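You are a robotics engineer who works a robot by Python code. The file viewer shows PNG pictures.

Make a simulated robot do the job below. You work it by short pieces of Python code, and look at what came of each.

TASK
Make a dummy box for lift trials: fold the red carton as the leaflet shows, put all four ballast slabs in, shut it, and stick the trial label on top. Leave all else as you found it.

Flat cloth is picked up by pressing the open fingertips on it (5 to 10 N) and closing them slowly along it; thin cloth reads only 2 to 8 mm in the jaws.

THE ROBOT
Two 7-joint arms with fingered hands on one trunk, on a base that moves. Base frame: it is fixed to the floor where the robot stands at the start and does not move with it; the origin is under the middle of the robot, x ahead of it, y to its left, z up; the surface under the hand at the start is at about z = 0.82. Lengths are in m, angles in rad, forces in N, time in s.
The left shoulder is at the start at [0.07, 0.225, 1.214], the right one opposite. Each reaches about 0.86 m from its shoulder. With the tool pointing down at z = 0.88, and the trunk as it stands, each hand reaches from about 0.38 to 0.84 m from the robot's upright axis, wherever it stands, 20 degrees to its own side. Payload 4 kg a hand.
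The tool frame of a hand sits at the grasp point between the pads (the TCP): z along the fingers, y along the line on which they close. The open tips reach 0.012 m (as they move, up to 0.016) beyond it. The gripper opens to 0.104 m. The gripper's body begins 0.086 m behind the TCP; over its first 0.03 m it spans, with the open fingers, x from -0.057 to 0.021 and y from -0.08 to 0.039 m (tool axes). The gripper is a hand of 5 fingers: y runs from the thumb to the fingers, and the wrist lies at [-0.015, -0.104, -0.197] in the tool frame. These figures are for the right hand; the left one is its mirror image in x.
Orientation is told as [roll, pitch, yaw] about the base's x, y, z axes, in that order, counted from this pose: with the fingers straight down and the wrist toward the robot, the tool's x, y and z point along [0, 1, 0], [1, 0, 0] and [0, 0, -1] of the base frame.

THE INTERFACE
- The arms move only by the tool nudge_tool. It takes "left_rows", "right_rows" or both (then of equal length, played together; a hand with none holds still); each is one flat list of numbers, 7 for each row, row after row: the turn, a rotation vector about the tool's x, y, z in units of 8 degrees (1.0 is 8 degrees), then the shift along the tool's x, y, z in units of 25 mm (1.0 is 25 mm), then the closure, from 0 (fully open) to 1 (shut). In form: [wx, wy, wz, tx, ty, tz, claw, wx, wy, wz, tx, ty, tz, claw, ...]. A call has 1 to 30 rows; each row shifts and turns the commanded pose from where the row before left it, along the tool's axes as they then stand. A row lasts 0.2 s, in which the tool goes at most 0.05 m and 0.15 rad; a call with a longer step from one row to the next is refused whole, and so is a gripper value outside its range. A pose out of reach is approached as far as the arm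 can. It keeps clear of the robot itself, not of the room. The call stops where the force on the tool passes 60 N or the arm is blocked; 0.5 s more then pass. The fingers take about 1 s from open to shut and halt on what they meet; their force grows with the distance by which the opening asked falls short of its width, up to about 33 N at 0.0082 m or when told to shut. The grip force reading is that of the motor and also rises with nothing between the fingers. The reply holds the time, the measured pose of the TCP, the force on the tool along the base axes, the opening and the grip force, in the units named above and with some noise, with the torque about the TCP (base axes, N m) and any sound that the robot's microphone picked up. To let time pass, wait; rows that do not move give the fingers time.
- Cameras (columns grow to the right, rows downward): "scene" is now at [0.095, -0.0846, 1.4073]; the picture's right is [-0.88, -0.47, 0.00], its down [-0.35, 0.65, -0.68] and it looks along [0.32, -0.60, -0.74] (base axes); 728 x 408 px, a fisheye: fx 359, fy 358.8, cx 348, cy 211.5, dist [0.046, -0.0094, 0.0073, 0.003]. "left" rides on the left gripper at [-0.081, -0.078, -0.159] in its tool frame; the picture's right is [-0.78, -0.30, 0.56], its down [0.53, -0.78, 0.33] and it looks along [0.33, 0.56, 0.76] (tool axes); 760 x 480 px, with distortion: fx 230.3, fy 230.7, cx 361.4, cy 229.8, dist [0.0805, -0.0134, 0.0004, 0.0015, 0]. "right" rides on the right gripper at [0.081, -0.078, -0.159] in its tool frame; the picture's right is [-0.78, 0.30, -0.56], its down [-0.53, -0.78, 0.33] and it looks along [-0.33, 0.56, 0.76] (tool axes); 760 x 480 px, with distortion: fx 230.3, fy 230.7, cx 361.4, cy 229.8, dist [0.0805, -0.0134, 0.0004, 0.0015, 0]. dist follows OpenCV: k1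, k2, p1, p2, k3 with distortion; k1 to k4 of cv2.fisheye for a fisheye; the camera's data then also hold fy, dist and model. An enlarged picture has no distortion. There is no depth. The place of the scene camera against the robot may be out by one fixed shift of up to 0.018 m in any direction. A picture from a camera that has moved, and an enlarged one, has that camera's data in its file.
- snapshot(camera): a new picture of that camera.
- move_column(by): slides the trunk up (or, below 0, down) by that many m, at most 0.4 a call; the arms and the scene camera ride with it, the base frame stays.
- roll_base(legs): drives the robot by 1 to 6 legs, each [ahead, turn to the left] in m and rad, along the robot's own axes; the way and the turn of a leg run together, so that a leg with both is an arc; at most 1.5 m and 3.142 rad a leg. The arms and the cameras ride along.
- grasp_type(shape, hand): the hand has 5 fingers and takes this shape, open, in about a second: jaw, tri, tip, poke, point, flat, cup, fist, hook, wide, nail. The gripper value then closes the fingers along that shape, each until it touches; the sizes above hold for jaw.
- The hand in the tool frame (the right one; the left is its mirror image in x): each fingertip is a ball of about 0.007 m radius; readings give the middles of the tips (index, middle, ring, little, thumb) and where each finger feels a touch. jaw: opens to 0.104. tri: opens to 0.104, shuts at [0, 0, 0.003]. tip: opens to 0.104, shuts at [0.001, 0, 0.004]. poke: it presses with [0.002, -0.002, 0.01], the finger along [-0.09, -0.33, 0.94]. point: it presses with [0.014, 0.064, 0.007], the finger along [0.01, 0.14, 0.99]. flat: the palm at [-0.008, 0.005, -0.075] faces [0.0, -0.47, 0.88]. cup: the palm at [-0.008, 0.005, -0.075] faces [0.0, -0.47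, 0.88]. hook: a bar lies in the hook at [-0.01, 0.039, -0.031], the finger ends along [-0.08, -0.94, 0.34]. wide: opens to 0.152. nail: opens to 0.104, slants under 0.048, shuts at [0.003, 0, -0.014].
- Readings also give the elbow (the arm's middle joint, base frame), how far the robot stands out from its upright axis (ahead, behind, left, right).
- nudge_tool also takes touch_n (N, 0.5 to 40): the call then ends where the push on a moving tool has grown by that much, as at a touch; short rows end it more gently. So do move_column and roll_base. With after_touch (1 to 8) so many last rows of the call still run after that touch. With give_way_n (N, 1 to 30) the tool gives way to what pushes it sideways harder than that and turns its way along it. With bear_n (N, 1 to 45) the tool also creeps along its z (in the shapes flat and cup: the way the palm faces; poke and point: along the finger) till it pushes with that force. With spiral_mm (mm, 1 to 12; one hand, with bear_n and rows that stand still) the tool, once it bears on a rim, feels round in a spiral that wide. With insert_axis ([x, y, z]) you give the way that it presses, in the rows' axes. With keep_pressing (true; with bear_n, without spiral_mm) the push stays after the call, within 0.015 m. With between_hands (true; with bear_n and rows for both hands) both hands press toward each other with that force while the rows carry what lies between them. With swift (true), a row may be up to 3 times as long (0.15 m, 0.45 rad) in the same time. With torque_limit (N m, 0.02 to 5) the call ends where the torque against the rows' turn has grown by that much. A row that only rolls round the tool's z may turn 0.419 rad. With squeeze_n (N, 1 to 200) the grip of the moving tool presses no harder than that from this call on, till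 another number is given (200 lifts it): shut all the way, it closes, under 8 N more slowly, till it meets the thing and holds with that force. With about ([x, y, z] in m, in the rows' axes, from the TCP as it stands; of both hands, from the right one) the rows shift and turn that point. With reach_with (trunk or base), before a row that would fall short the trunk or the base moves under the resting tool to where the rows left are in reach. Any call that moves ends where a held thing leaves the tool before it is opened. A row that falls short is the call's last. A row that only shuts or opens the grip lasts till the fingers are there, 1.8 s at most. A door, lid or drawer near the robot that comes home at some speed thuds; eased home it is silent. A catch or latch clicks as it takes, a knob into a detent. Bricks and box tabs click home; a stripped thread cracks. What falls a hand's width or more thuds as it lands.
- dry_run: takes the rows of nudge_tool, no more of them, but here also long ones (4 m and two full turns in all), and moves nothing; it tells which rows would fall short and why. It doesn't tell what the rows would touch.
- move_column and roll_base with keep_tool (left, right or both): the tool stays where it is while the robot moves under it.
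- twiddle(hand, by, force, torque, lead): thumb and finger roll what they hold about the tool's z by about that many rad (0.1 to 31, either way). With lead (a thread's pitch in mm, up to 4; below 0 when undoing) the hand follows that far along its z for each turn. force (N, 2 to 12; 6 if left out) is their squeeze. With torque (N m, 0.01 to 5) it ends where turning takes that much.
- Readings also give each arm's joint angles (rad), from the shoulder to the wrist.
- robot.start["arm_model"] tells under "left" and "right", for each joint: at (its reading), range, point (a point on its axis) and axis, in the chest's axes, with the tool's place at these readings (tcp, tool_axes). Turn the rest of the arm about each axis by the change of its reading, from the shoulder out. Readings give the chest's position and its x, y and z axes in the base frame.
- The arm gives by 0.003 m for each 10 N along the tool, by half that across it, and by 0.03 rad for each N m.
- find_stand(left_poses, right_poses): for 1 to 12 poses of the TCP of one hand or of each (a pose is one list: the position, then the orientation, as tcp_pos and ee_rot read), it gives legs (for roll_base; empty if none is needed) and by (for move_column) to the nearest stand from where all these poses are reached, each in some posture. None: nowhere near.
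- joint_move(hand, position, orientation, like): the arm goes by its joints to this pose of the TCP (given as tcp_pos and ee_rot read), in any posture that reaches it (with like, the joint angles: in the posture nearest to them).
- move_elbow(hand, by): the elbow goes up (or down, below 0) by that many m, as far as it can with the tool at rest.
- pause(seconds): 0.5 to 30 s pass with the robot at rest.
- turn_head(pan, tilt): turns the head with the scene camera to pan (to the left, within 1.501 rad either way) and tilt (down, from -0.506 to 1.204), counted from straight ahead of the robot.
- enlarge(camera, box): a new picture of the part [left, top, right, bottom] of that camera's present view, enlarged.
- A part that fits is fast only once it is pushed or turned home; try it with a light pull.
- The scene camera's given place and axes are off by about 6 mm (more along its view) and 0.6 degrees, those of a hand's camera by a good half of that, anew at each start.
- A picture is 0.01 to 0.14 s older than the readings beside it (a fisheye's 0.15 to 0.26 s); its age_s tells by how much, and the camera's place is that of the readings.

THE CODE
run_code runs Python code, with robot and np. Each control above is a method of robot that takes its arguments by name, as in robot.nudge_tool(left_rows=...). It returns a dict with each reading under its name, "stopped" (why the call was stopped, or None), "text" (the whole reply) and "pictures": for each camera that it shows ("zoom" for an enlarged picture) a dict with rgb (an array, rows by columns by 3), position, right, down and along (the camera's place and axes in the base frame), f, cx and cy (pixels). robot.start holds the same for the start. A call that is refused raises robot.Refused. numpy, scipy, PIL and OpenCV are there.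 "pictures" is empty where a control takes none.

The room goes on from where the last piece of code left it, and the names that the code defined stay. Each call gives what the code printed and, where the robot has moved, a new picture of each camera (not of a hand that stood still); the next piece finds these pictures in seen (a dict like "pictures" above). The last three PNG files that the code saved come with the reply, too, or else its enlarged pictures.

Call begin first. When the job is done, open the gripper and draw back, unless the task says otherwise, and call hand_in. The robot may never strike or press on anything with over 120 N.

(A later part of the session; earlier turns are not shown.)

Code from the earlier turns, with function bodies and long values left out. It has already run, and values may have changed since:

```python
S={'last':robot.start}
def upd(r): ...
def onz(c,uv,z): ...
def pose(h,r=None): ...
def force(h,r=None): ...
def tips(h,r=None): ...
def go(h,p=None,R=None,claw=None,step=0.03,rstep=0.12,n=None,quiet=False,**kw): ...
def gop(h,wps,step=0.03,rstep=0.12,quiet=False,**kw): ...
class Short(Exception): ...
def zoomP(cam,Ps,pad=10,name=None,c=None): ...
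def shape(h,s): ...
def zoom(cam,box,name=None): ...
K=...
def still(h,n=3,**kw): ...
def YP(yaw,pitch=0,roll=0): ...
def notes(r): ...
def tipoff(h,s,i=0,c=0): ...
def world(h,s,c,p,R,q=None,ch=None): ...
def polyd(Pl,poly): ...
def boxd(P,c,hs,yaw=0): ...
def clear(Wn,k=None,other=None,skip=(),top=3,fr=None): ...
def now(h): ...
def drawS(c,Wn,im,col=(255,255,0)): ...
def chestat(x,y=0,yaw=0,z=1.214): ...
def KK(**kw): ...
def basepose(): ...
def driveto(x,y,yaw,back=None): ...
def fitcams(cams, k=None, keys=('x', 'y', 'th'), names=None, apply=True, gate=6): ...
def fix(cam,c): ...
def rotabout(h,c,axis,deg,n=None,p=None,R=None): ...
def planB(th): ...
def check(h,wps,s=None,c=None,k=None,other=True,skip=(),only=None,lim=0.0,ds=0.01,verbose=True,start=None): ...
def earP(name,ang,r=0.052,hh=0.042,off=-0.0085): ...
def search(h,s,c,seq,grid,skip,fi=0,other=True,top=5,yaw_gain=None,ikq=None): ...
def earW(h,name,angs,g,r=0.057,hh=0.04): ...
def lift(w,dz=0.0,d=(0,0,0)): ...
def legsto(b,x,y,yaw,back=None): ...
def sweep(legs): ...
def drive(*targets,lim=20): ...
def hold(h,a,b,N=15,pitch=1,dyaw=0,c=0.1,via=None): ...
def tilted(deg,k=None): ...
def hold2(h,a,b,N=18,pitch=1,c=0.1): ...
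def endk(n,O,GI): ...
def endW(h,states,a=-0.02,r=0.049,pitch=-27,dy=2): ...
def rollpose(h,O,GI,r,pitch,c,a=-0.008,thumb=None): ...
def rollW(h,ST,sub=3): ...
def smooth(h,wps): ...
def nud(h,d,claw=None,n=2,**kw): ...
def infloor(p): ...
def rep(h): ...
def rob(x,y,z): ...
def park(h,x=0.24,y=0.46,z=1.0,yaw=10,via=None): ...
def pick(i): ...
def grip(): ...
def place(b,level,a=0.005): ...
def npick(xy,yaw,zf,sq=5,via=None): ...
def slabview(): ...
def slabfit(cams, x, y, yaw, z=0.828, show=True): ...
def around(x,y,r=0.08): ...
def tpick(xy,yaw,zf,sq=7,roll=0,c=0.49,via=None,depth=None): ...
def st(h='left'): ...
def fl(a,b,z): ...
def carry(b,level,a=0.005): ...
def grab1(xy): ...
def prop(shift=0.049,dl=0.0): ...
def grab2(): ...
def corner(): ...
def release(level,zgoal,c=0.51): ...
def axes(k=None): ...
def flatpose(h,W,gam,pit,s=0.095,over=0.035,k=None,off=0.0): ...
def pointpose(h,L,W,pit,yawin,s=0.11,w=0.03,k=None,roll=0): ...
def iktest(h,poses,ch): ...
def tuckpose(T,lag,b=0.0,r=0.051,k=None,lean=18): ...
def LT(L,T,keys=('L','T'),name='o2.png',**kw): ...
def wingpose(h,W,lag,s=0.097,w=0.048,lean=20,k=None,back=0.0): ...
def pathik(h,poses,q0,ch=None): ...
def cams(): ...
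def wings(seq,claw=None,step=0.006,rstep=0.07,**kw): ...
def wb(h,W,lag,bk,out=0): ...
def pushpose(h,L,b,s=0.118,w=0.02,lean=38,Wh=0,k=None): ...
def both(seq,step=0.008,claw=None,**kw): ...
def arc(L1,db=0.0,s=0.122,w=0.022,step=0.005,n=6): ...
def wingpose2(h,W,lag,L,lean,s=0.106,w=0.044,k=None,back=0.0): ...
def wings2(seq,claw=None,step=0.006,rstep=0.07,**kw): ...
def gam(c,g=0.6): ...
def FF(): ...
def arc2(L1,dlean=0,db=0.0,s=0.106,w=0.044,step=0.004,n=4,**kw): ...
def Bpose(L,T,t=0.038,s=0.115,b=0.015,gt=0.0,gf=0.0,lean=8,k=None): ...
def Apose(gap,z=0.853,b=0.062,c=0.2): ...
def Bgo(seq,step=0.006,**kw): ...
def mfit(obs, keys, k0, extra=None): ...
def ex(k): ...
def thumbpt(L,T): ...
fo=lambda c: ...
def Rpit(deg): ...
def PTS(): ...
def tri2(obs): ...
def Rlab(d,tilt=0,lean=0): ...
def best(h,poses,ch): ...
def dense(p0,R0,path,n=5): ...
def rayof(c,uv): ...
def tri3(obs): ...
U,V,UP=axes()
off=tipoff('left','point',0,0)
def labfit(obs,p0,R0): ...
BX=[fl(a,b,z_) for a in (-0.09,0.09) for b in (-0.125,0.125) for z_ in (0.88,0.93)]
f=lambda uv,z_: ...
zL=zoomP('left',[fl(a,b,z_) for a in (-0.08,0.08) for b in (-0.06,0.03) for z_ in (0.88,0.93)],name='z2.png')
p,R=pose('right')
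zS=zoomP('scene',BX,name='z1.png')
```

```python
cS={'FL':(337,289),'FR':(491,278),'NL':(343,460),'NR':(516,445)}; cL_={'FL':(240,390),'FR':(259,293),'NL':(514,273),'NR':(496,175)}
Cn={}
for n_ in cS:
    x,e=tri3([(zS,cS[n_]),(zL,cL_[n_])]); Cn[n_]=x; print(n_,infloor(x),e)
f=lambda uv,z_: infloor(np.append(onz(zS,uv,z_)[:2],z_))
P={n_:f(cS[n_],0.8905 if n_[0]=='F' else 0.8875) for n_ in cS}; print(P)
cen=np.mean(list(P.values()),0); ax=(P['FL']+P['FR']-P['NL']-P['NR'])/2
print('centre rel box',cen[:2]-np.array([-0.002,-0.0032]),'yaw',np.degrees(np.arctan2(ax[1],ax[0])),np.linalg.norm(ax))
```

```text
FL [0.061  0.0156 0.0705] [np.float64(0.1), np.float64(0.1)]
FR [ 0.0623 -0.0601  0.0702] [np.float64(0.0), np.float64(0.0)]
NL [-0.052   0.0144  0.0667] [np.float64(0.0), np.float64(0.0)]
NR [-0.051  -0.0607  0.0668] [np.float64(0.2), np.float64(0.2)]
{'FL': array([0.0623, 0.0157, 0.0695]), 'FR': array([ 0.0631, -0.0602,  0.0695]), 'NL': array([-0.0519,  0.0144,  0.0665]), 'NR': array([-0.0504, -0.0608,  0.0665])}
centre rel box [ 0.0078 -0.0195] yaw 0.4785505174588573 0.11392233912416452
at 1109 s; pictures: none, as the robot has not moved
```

```python
RLp=YP(K['th']-65,-8,0)
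def lp(a,b,h=0.0):
    ztop=0.8212+0.0668+(a+0.0515)*(0.0036/0.113)
    return fl(a,b,ztop+0.0075+h)-RLp@off
wl_=[(lp(-0.02,0.05,0.06),RLp),(lp(-0.02,-0.0227,0.012),RLp)]
print(check('left',wl_+[(lp(-0.02,-0.0227,0.001),RLp),(lp(0.055,-0.055,0.001),RLp)],s='point',c=0,lim=0))
print(clear(world('left','point',0,lp(0.0,-0.02,0),RLp),K,top=6))
gop('left',[w+(0.0,) for w in wl_],step=0.025)
r=nud('left',-UP*0.018,n=12,touch_n=1.5); print(S['last']['stopped']); st('left'); print(infloor(tips('left')[0]))
zS=zoomP('scene',BX,name='z1.png')
```

```text
check left ik -0.0 [(-1.1, 'indexT', 'L'), (17.7, 'indexT', 'B'), (26.0, 'thumb', 'T'), (33.3, 'thumb', 'F')]
False
[(-1.3, 'indexT', 'L'), (41.2, 'thumb', 'T'), (47.2, 'little', 'WL'), (48.1, 'little', 'GL'), (48.1, 'little', 'IL'), (49.8, 'thumb', 'F')]
  left [0.4478 0.1017 0.8985] rpy [ -0.   -7.7 -48.9] F [ 0.6 -0.4  0.5] w 0.0 point touch None
stopped in row 10 (left hand): the force on the tool changed by as much as was asked; the commanded pose now lies on the row's line, as far along as the tool got
left [0.4466 0.1008 0.8872] w 0.0 gf 0.0 F [0.1, -0.1, 0.1] touch [[-0.0128, 0.0628, 0.0056], None, None, None, None]
[-0.0227 -0.018   0.0754]
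at 1114 s; pictures: scene, left, z1.png
```

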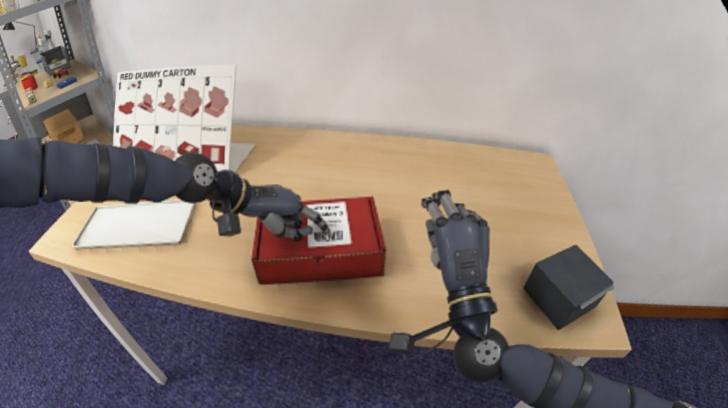

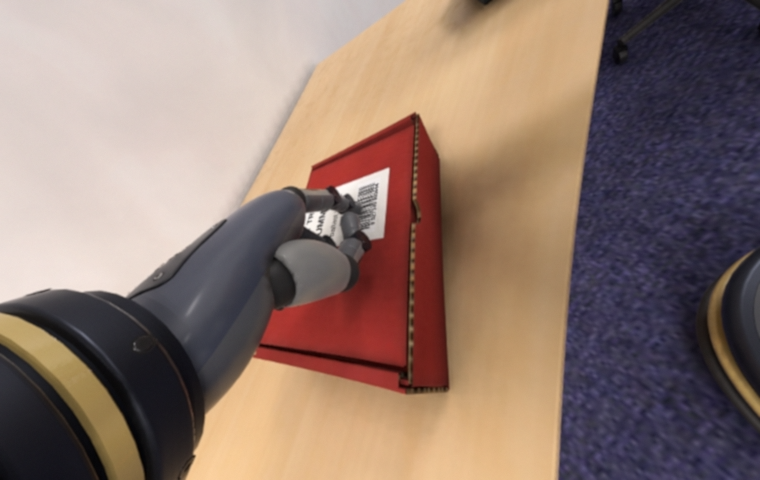

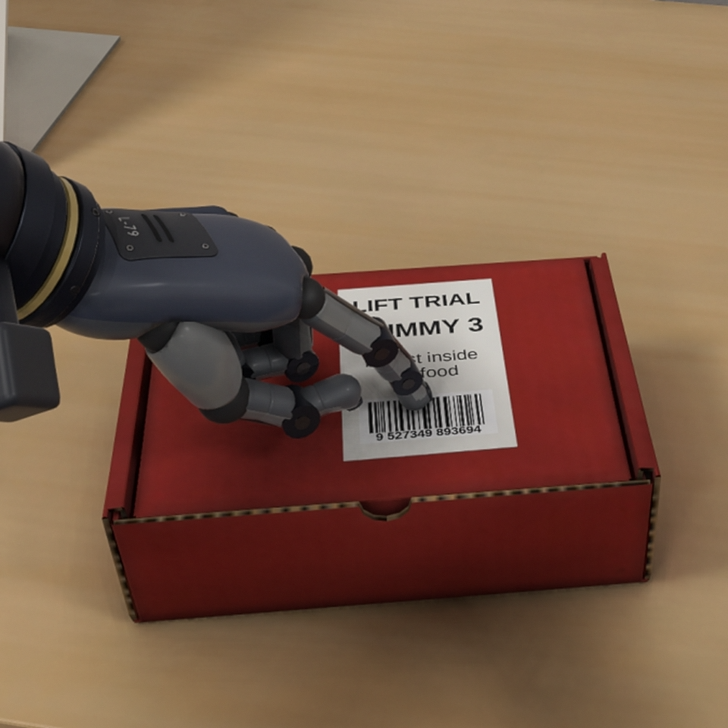

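```python
nud('left',-U*0.0065-UP*0.0006,n=4)
st('left'); print(infloor(tips('left')[0]))
zS=zoomP('scene',BX,name='z1.png')
```

```text
left [0.4404 0.1013 0.8863] w 0.0961 gf 0.1 F [0.2, -0.2, 0.3] touch [[-0.013, 0.0619, 0.0058], None, None, None, None]
[-0.0286 -0.0159  0.0744]
at 1116 s; pictures: scene, left, z1.png
```

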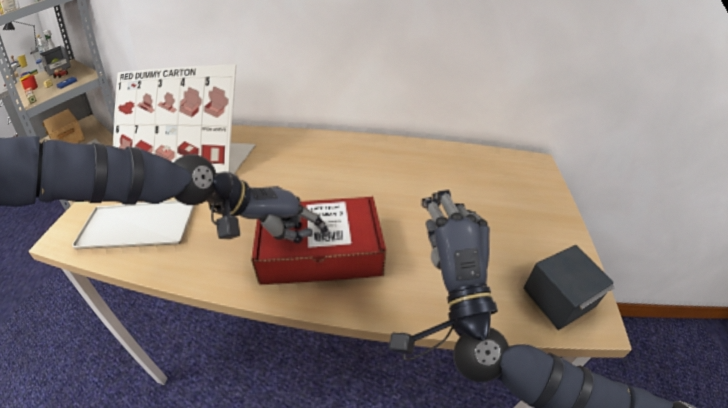

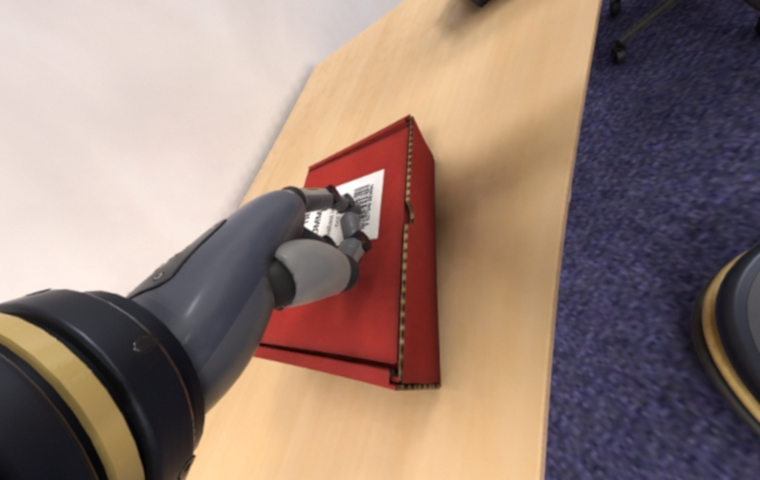

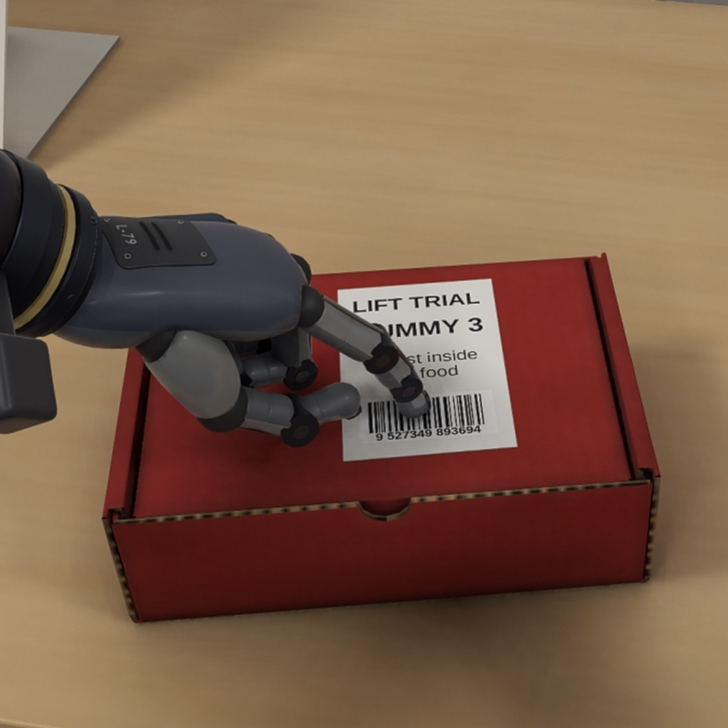

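```python
still('left',n=10,bear_n=7) if False else None
r=nud('left',[0,0,0],n=10,bear_n=7); st('left'); notes(S['last'])
r=nud('left',U*0.075+UP*0.0024,n=14,bear_n=7); st('left'); notes(S['last']); print(infloor(tips('left')[0]))
zS=zoomP('scene',BX,name='z1.png')
```

```text
left [0.441  0.0984 0.8837] w 0.0961 gf 0.1 F [-0.7, 1.7, 6.2] touch [[-0.0129, 0.0619, 0.0047], None, None, None, None]
left [0.5117 0.1184 0.8863] w 0.0961 gf 0.1 F [-3.2, 0.6, 6.5] touch [[-0.0144, 0.0619, 0.0045], None, None, None, None]
[ 0.0436 -0.0189  0.0747]
at 1121 s; pictures: scene, left, z1.png
```

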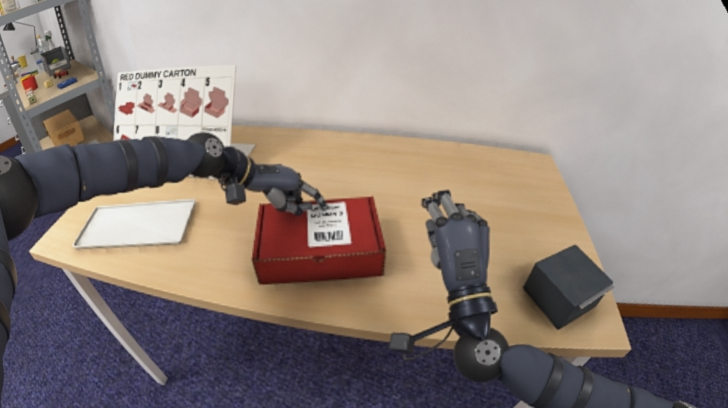

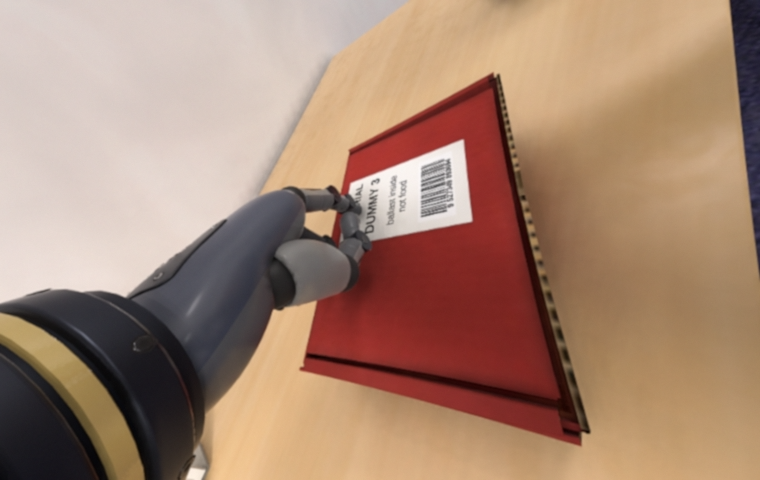

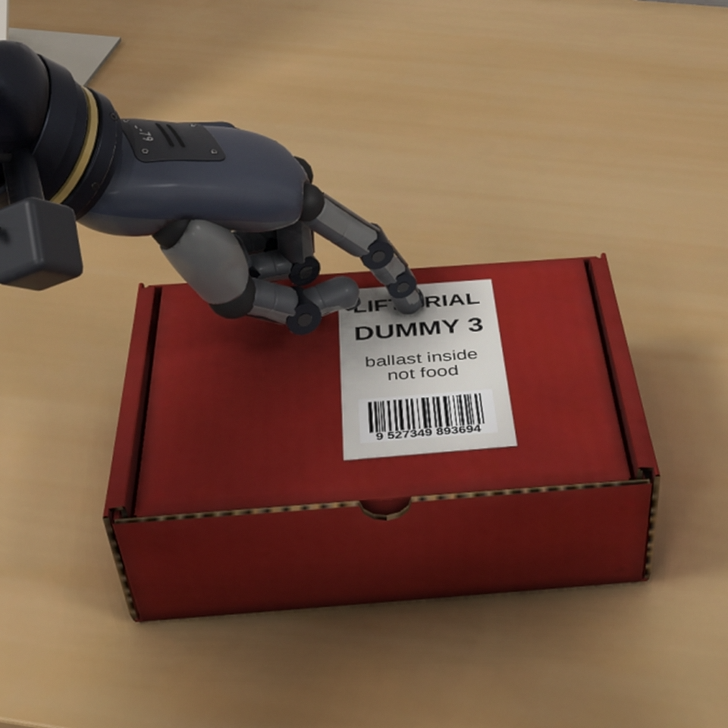

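```python
def stroke(a,b,N=6):
    t=infloor(tips('left')[0]); d=U*(a-t[0])+V*(b-t[1])+UP*(a-t[0])*0.032
    n=max(3,int(np.linalg.norm(d)/0.006))
    nud('left',d,n=n,bear_n=N); notes(S['last'])
    print(infloor(tips('left')[0]).round(4),(force('left')@np.column_stack([U,V,UP])).round(1))
for a,b in [(0.054,-0.02),(0.054,0.006),(-0.043,0.006),(-0.043,-0.009),(0.054,-0.009)]:
    stroke(a,b)
zS=zoomP('scene',BX,name='z1.png')
```

```text
[ 0.0553 -0.0202  0.0755] [-3.4  0.9  6.7]
[ 0.0571 -0.0018  0.0749] [ 0.8 -1.7  5.3]
[-0.0423  0.013   0.0713] [2.6 0.9 7. ]
[-0.0454 -0.0034  0.0714] [0.8 2.7 6. ]
[ 0.0524 -0.0117  0.0751] [-2.6  1.6  6.7]
at 1132 s; pictures: scene, left, z1.png
```

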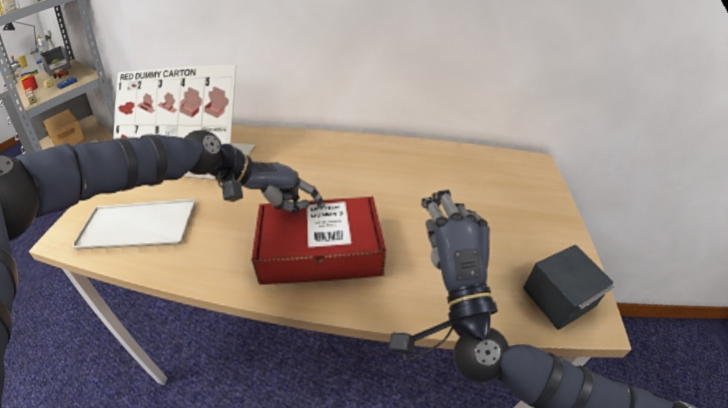

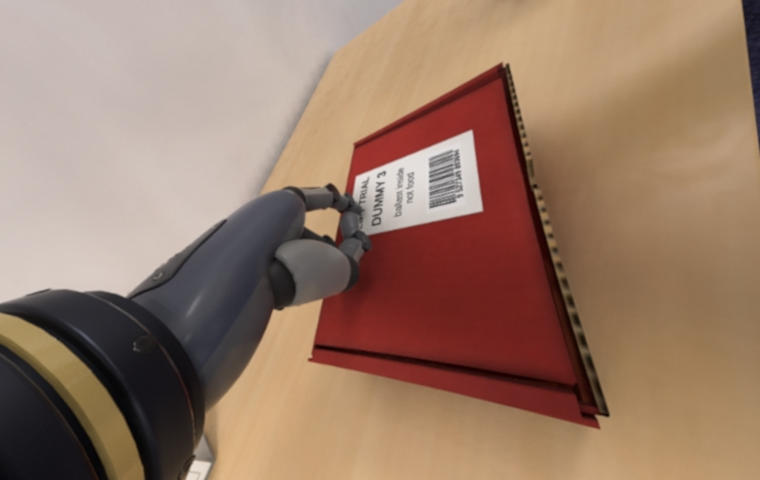

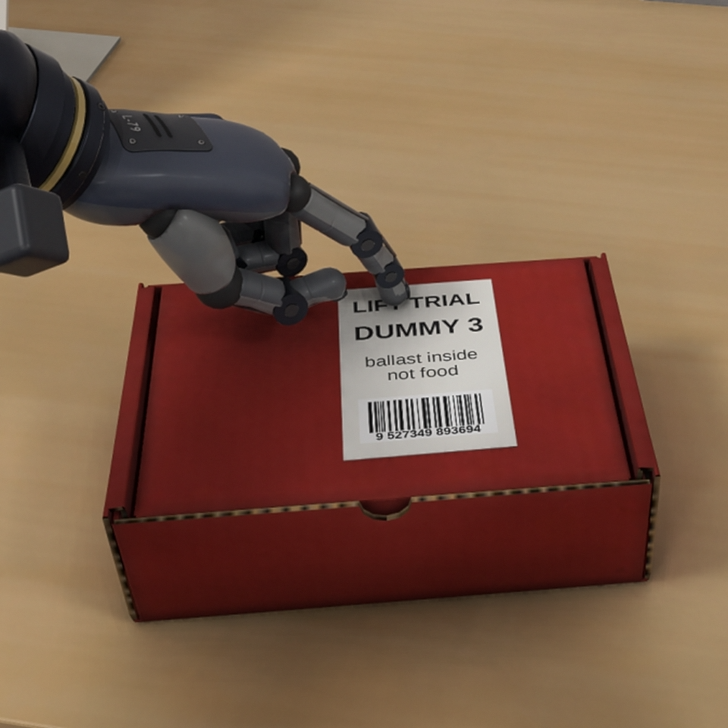

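```python
for a,b in [(0.054,-0.040),(-0.043,-0.037),(-0.043,-0.055),(0.054,-0.052)]:
    stroke(a,b)
nud('left',UP*0.012,n=3)
def dab(a,b,N=9):
    go('left',lp(a,b,0.008),RLp,step=0.02,quiet=True)
    nud('left',-UP*0.014,n=6,touch_n=2.5)
    nud('left',[0,0,0],n=8,bear_n=N); notes(S['last'])
    print(infloor(tips('left')[0]).round(4),(force('left')@np.column_stack([U,V,UP])).round(1))
    nud('left',UP*0.012,n=3)
for a,b in [(0.054,-0.053),(0.054,0.005),(-0.042,0.004),(-0.042,-0.024),(-0.042,-0.053),(0.006,-0.024)]:
    dab(a,b)
go('left',lp(0.0,0.12,0.08),RLp,step=0.03)
zS=zoomP('scene',BX,name='z1.png')
```

```text
[ 0.0555 -0.0401  0.0753] [0.  1.5 2.4]
[-0.0404 -0.0376  0.0699] [3.  0.1 8. ]
[-0.0457 -0.0476  0.0733] [0.7 2.1 6.8]
[ 0.0503 -0.0601  0.0741] [-2.6  0.8  4.8]
[ 0.0527 -0.0529  0.0747] [-0.5  2.3  7.4]
[0.0564 0.0061 0.074 ] [0.3 1.1 8.7]
[-0.0425  0.0024  0.0714] [-1.5  3.   7.9]
[-0.0414 -0.0225  0.0722] [-1.6  2.9  8.2]
[-0.0418 -0.0522  0.0729] [-0.5  2.1  7.9]
[ 0.0062 -0.023   0.0745] [-1.6  1.7  7.1]
  left [0.4262 0.2423 0.9649] rpy [  0.1  -8.1 -48.9] F [-0.2  0.   0.5] w 0.0001 point touch None
at 1179 s; pictures: scene, left, z1.png
```

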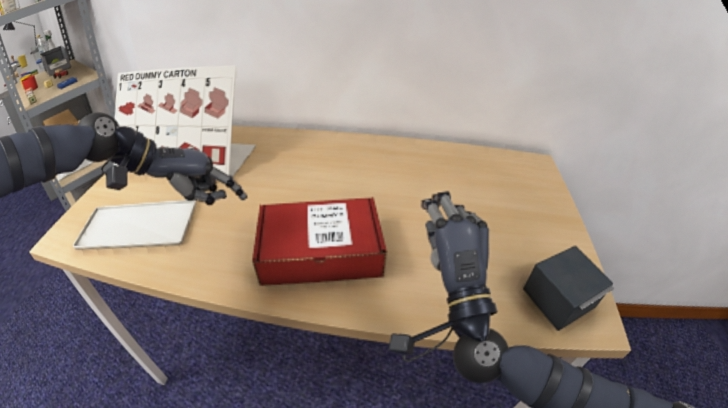

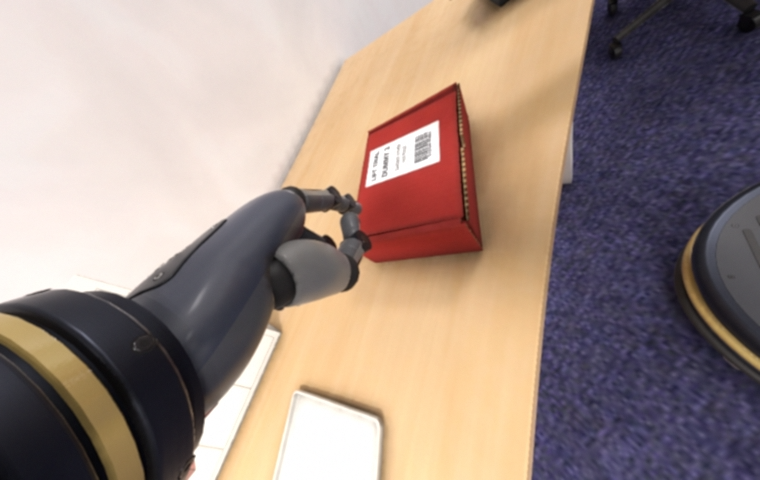

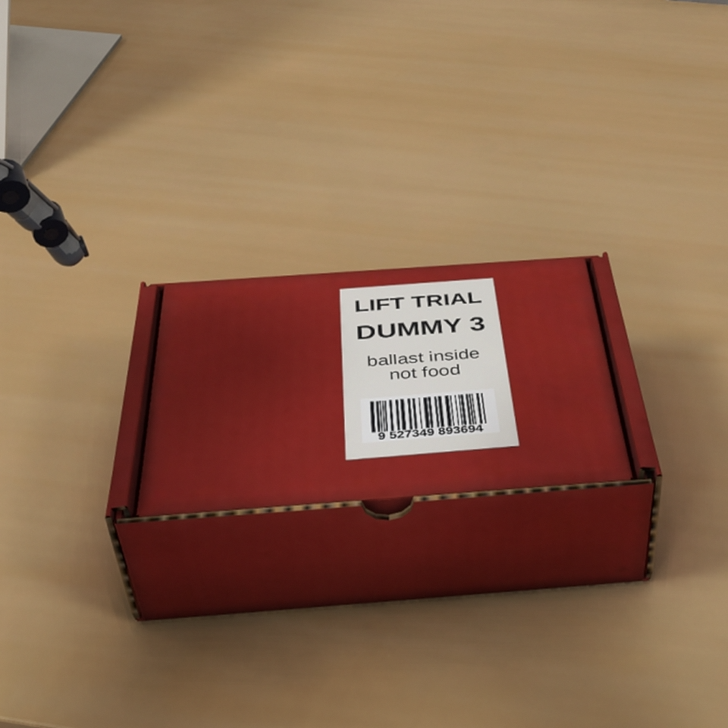

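```python
wl_=[(fl(-0.03,0.27,1.02),YP(K['th']-65,-15,0))]
assert check('left',wl_,lim=20); gop('left',[w+(0.0,) for w in wl_])
shape('left','jaw')
nud('left',[0,0,0],claw=0.0,n=2)
p,R=pose('right')
gop('right',[(p-U*0.08-V*0.03+UP*0.04,R,0.0)],step=0.03)
upd(robot.pause(seconds=25))
BX2=[fl(a,b,z_) for a in (-0.09,0.09) for b in (-0.125,0.125) for z_ in (0.82,0.90)]
zS=zoomP('scene',BX2,name='z1.png'); zL=zoomP('left',BX2,name='z2.png'); zR=zoomP('right',BX2,name='z3.png')
st('left'); st('right')
```

```text
check left ik -0.0 [(83.0, 'indexT', 'GL'), (83.0, 'indexT', 'OL'), (84.4, 'indexT', 'IL'), (86.4, 'indexT', 'L')]
  left [0.391  0.3199 1.0194] rpy [  0.2 -15.1 -48.3] F [-1.6  0.3 -0.3] w 0.0001 point touch None
  right [ 0.3824 -0.182   1.0233] rpy [-10.7 -75.6  27.2] F [ 0.6  0.3 -0.2] w 0.0982 tri touch None
left [0.3904 0.3189 1.0197] w 0.1019 gf 0.1 F [0.4, -0.5, 0.6] touch None
right [ 0.3824 -0.1822  1.0233] w 0.0982 gf 0.0 F [-0.4, 0.4, 0.7] touch None
at 1210 s; pictures: scene, right, left, z1.png, z2.png, z3.png
```

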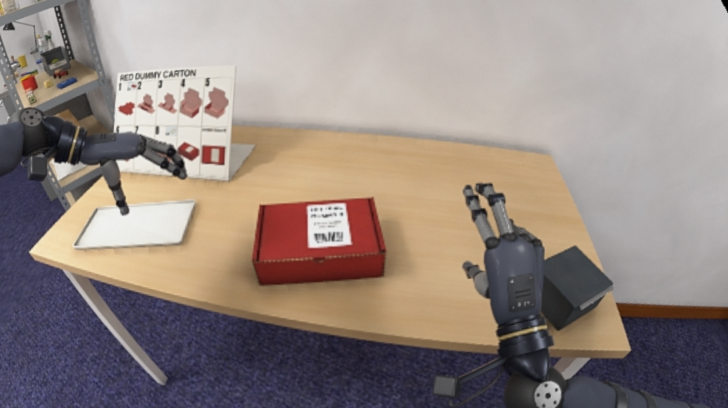

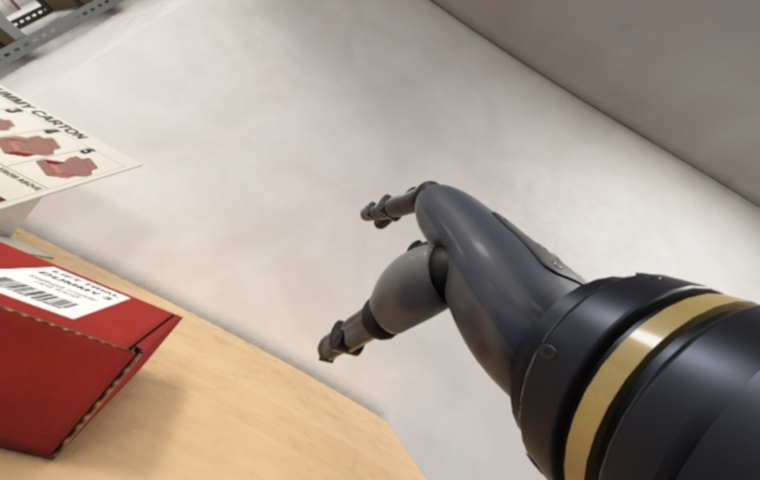

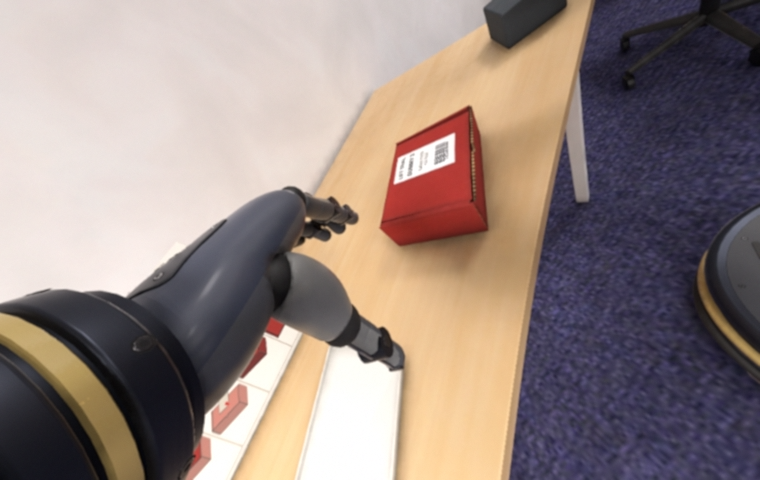

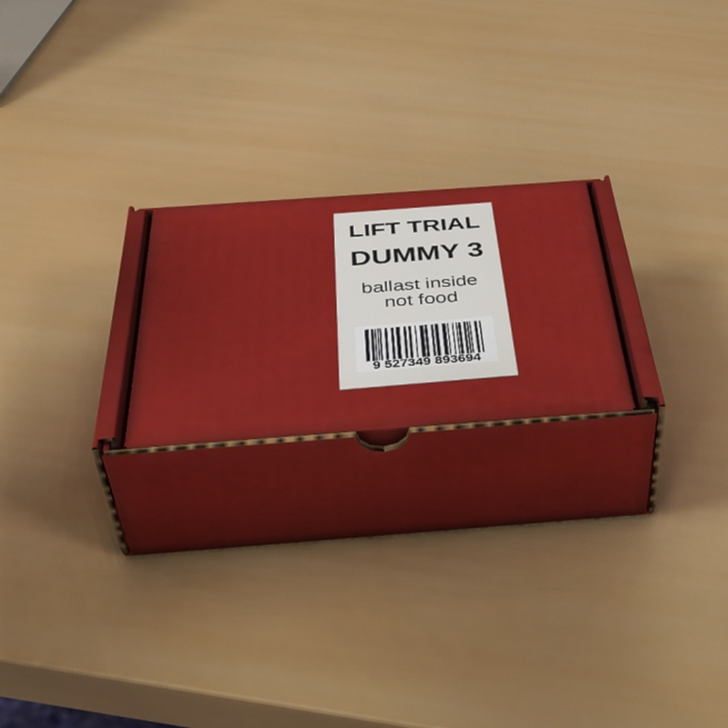

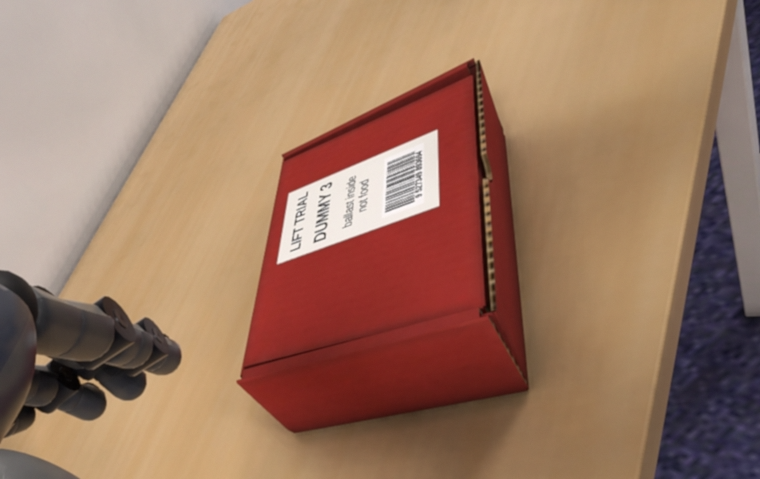

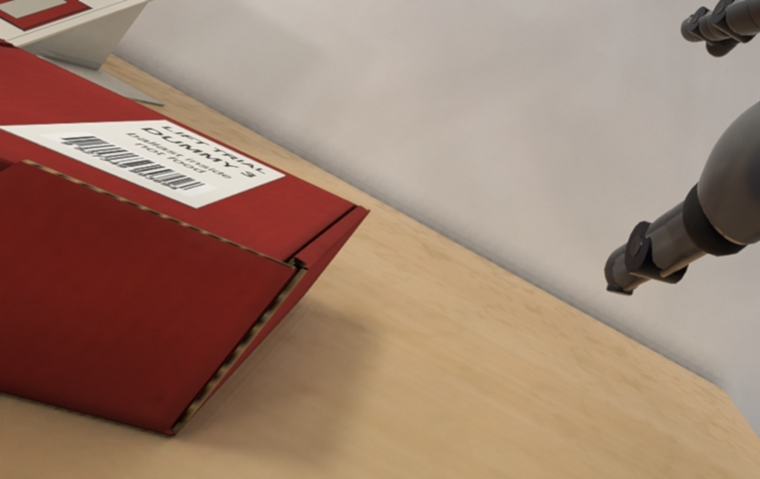

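Request:
hand_in()

```text
Handed in.
```

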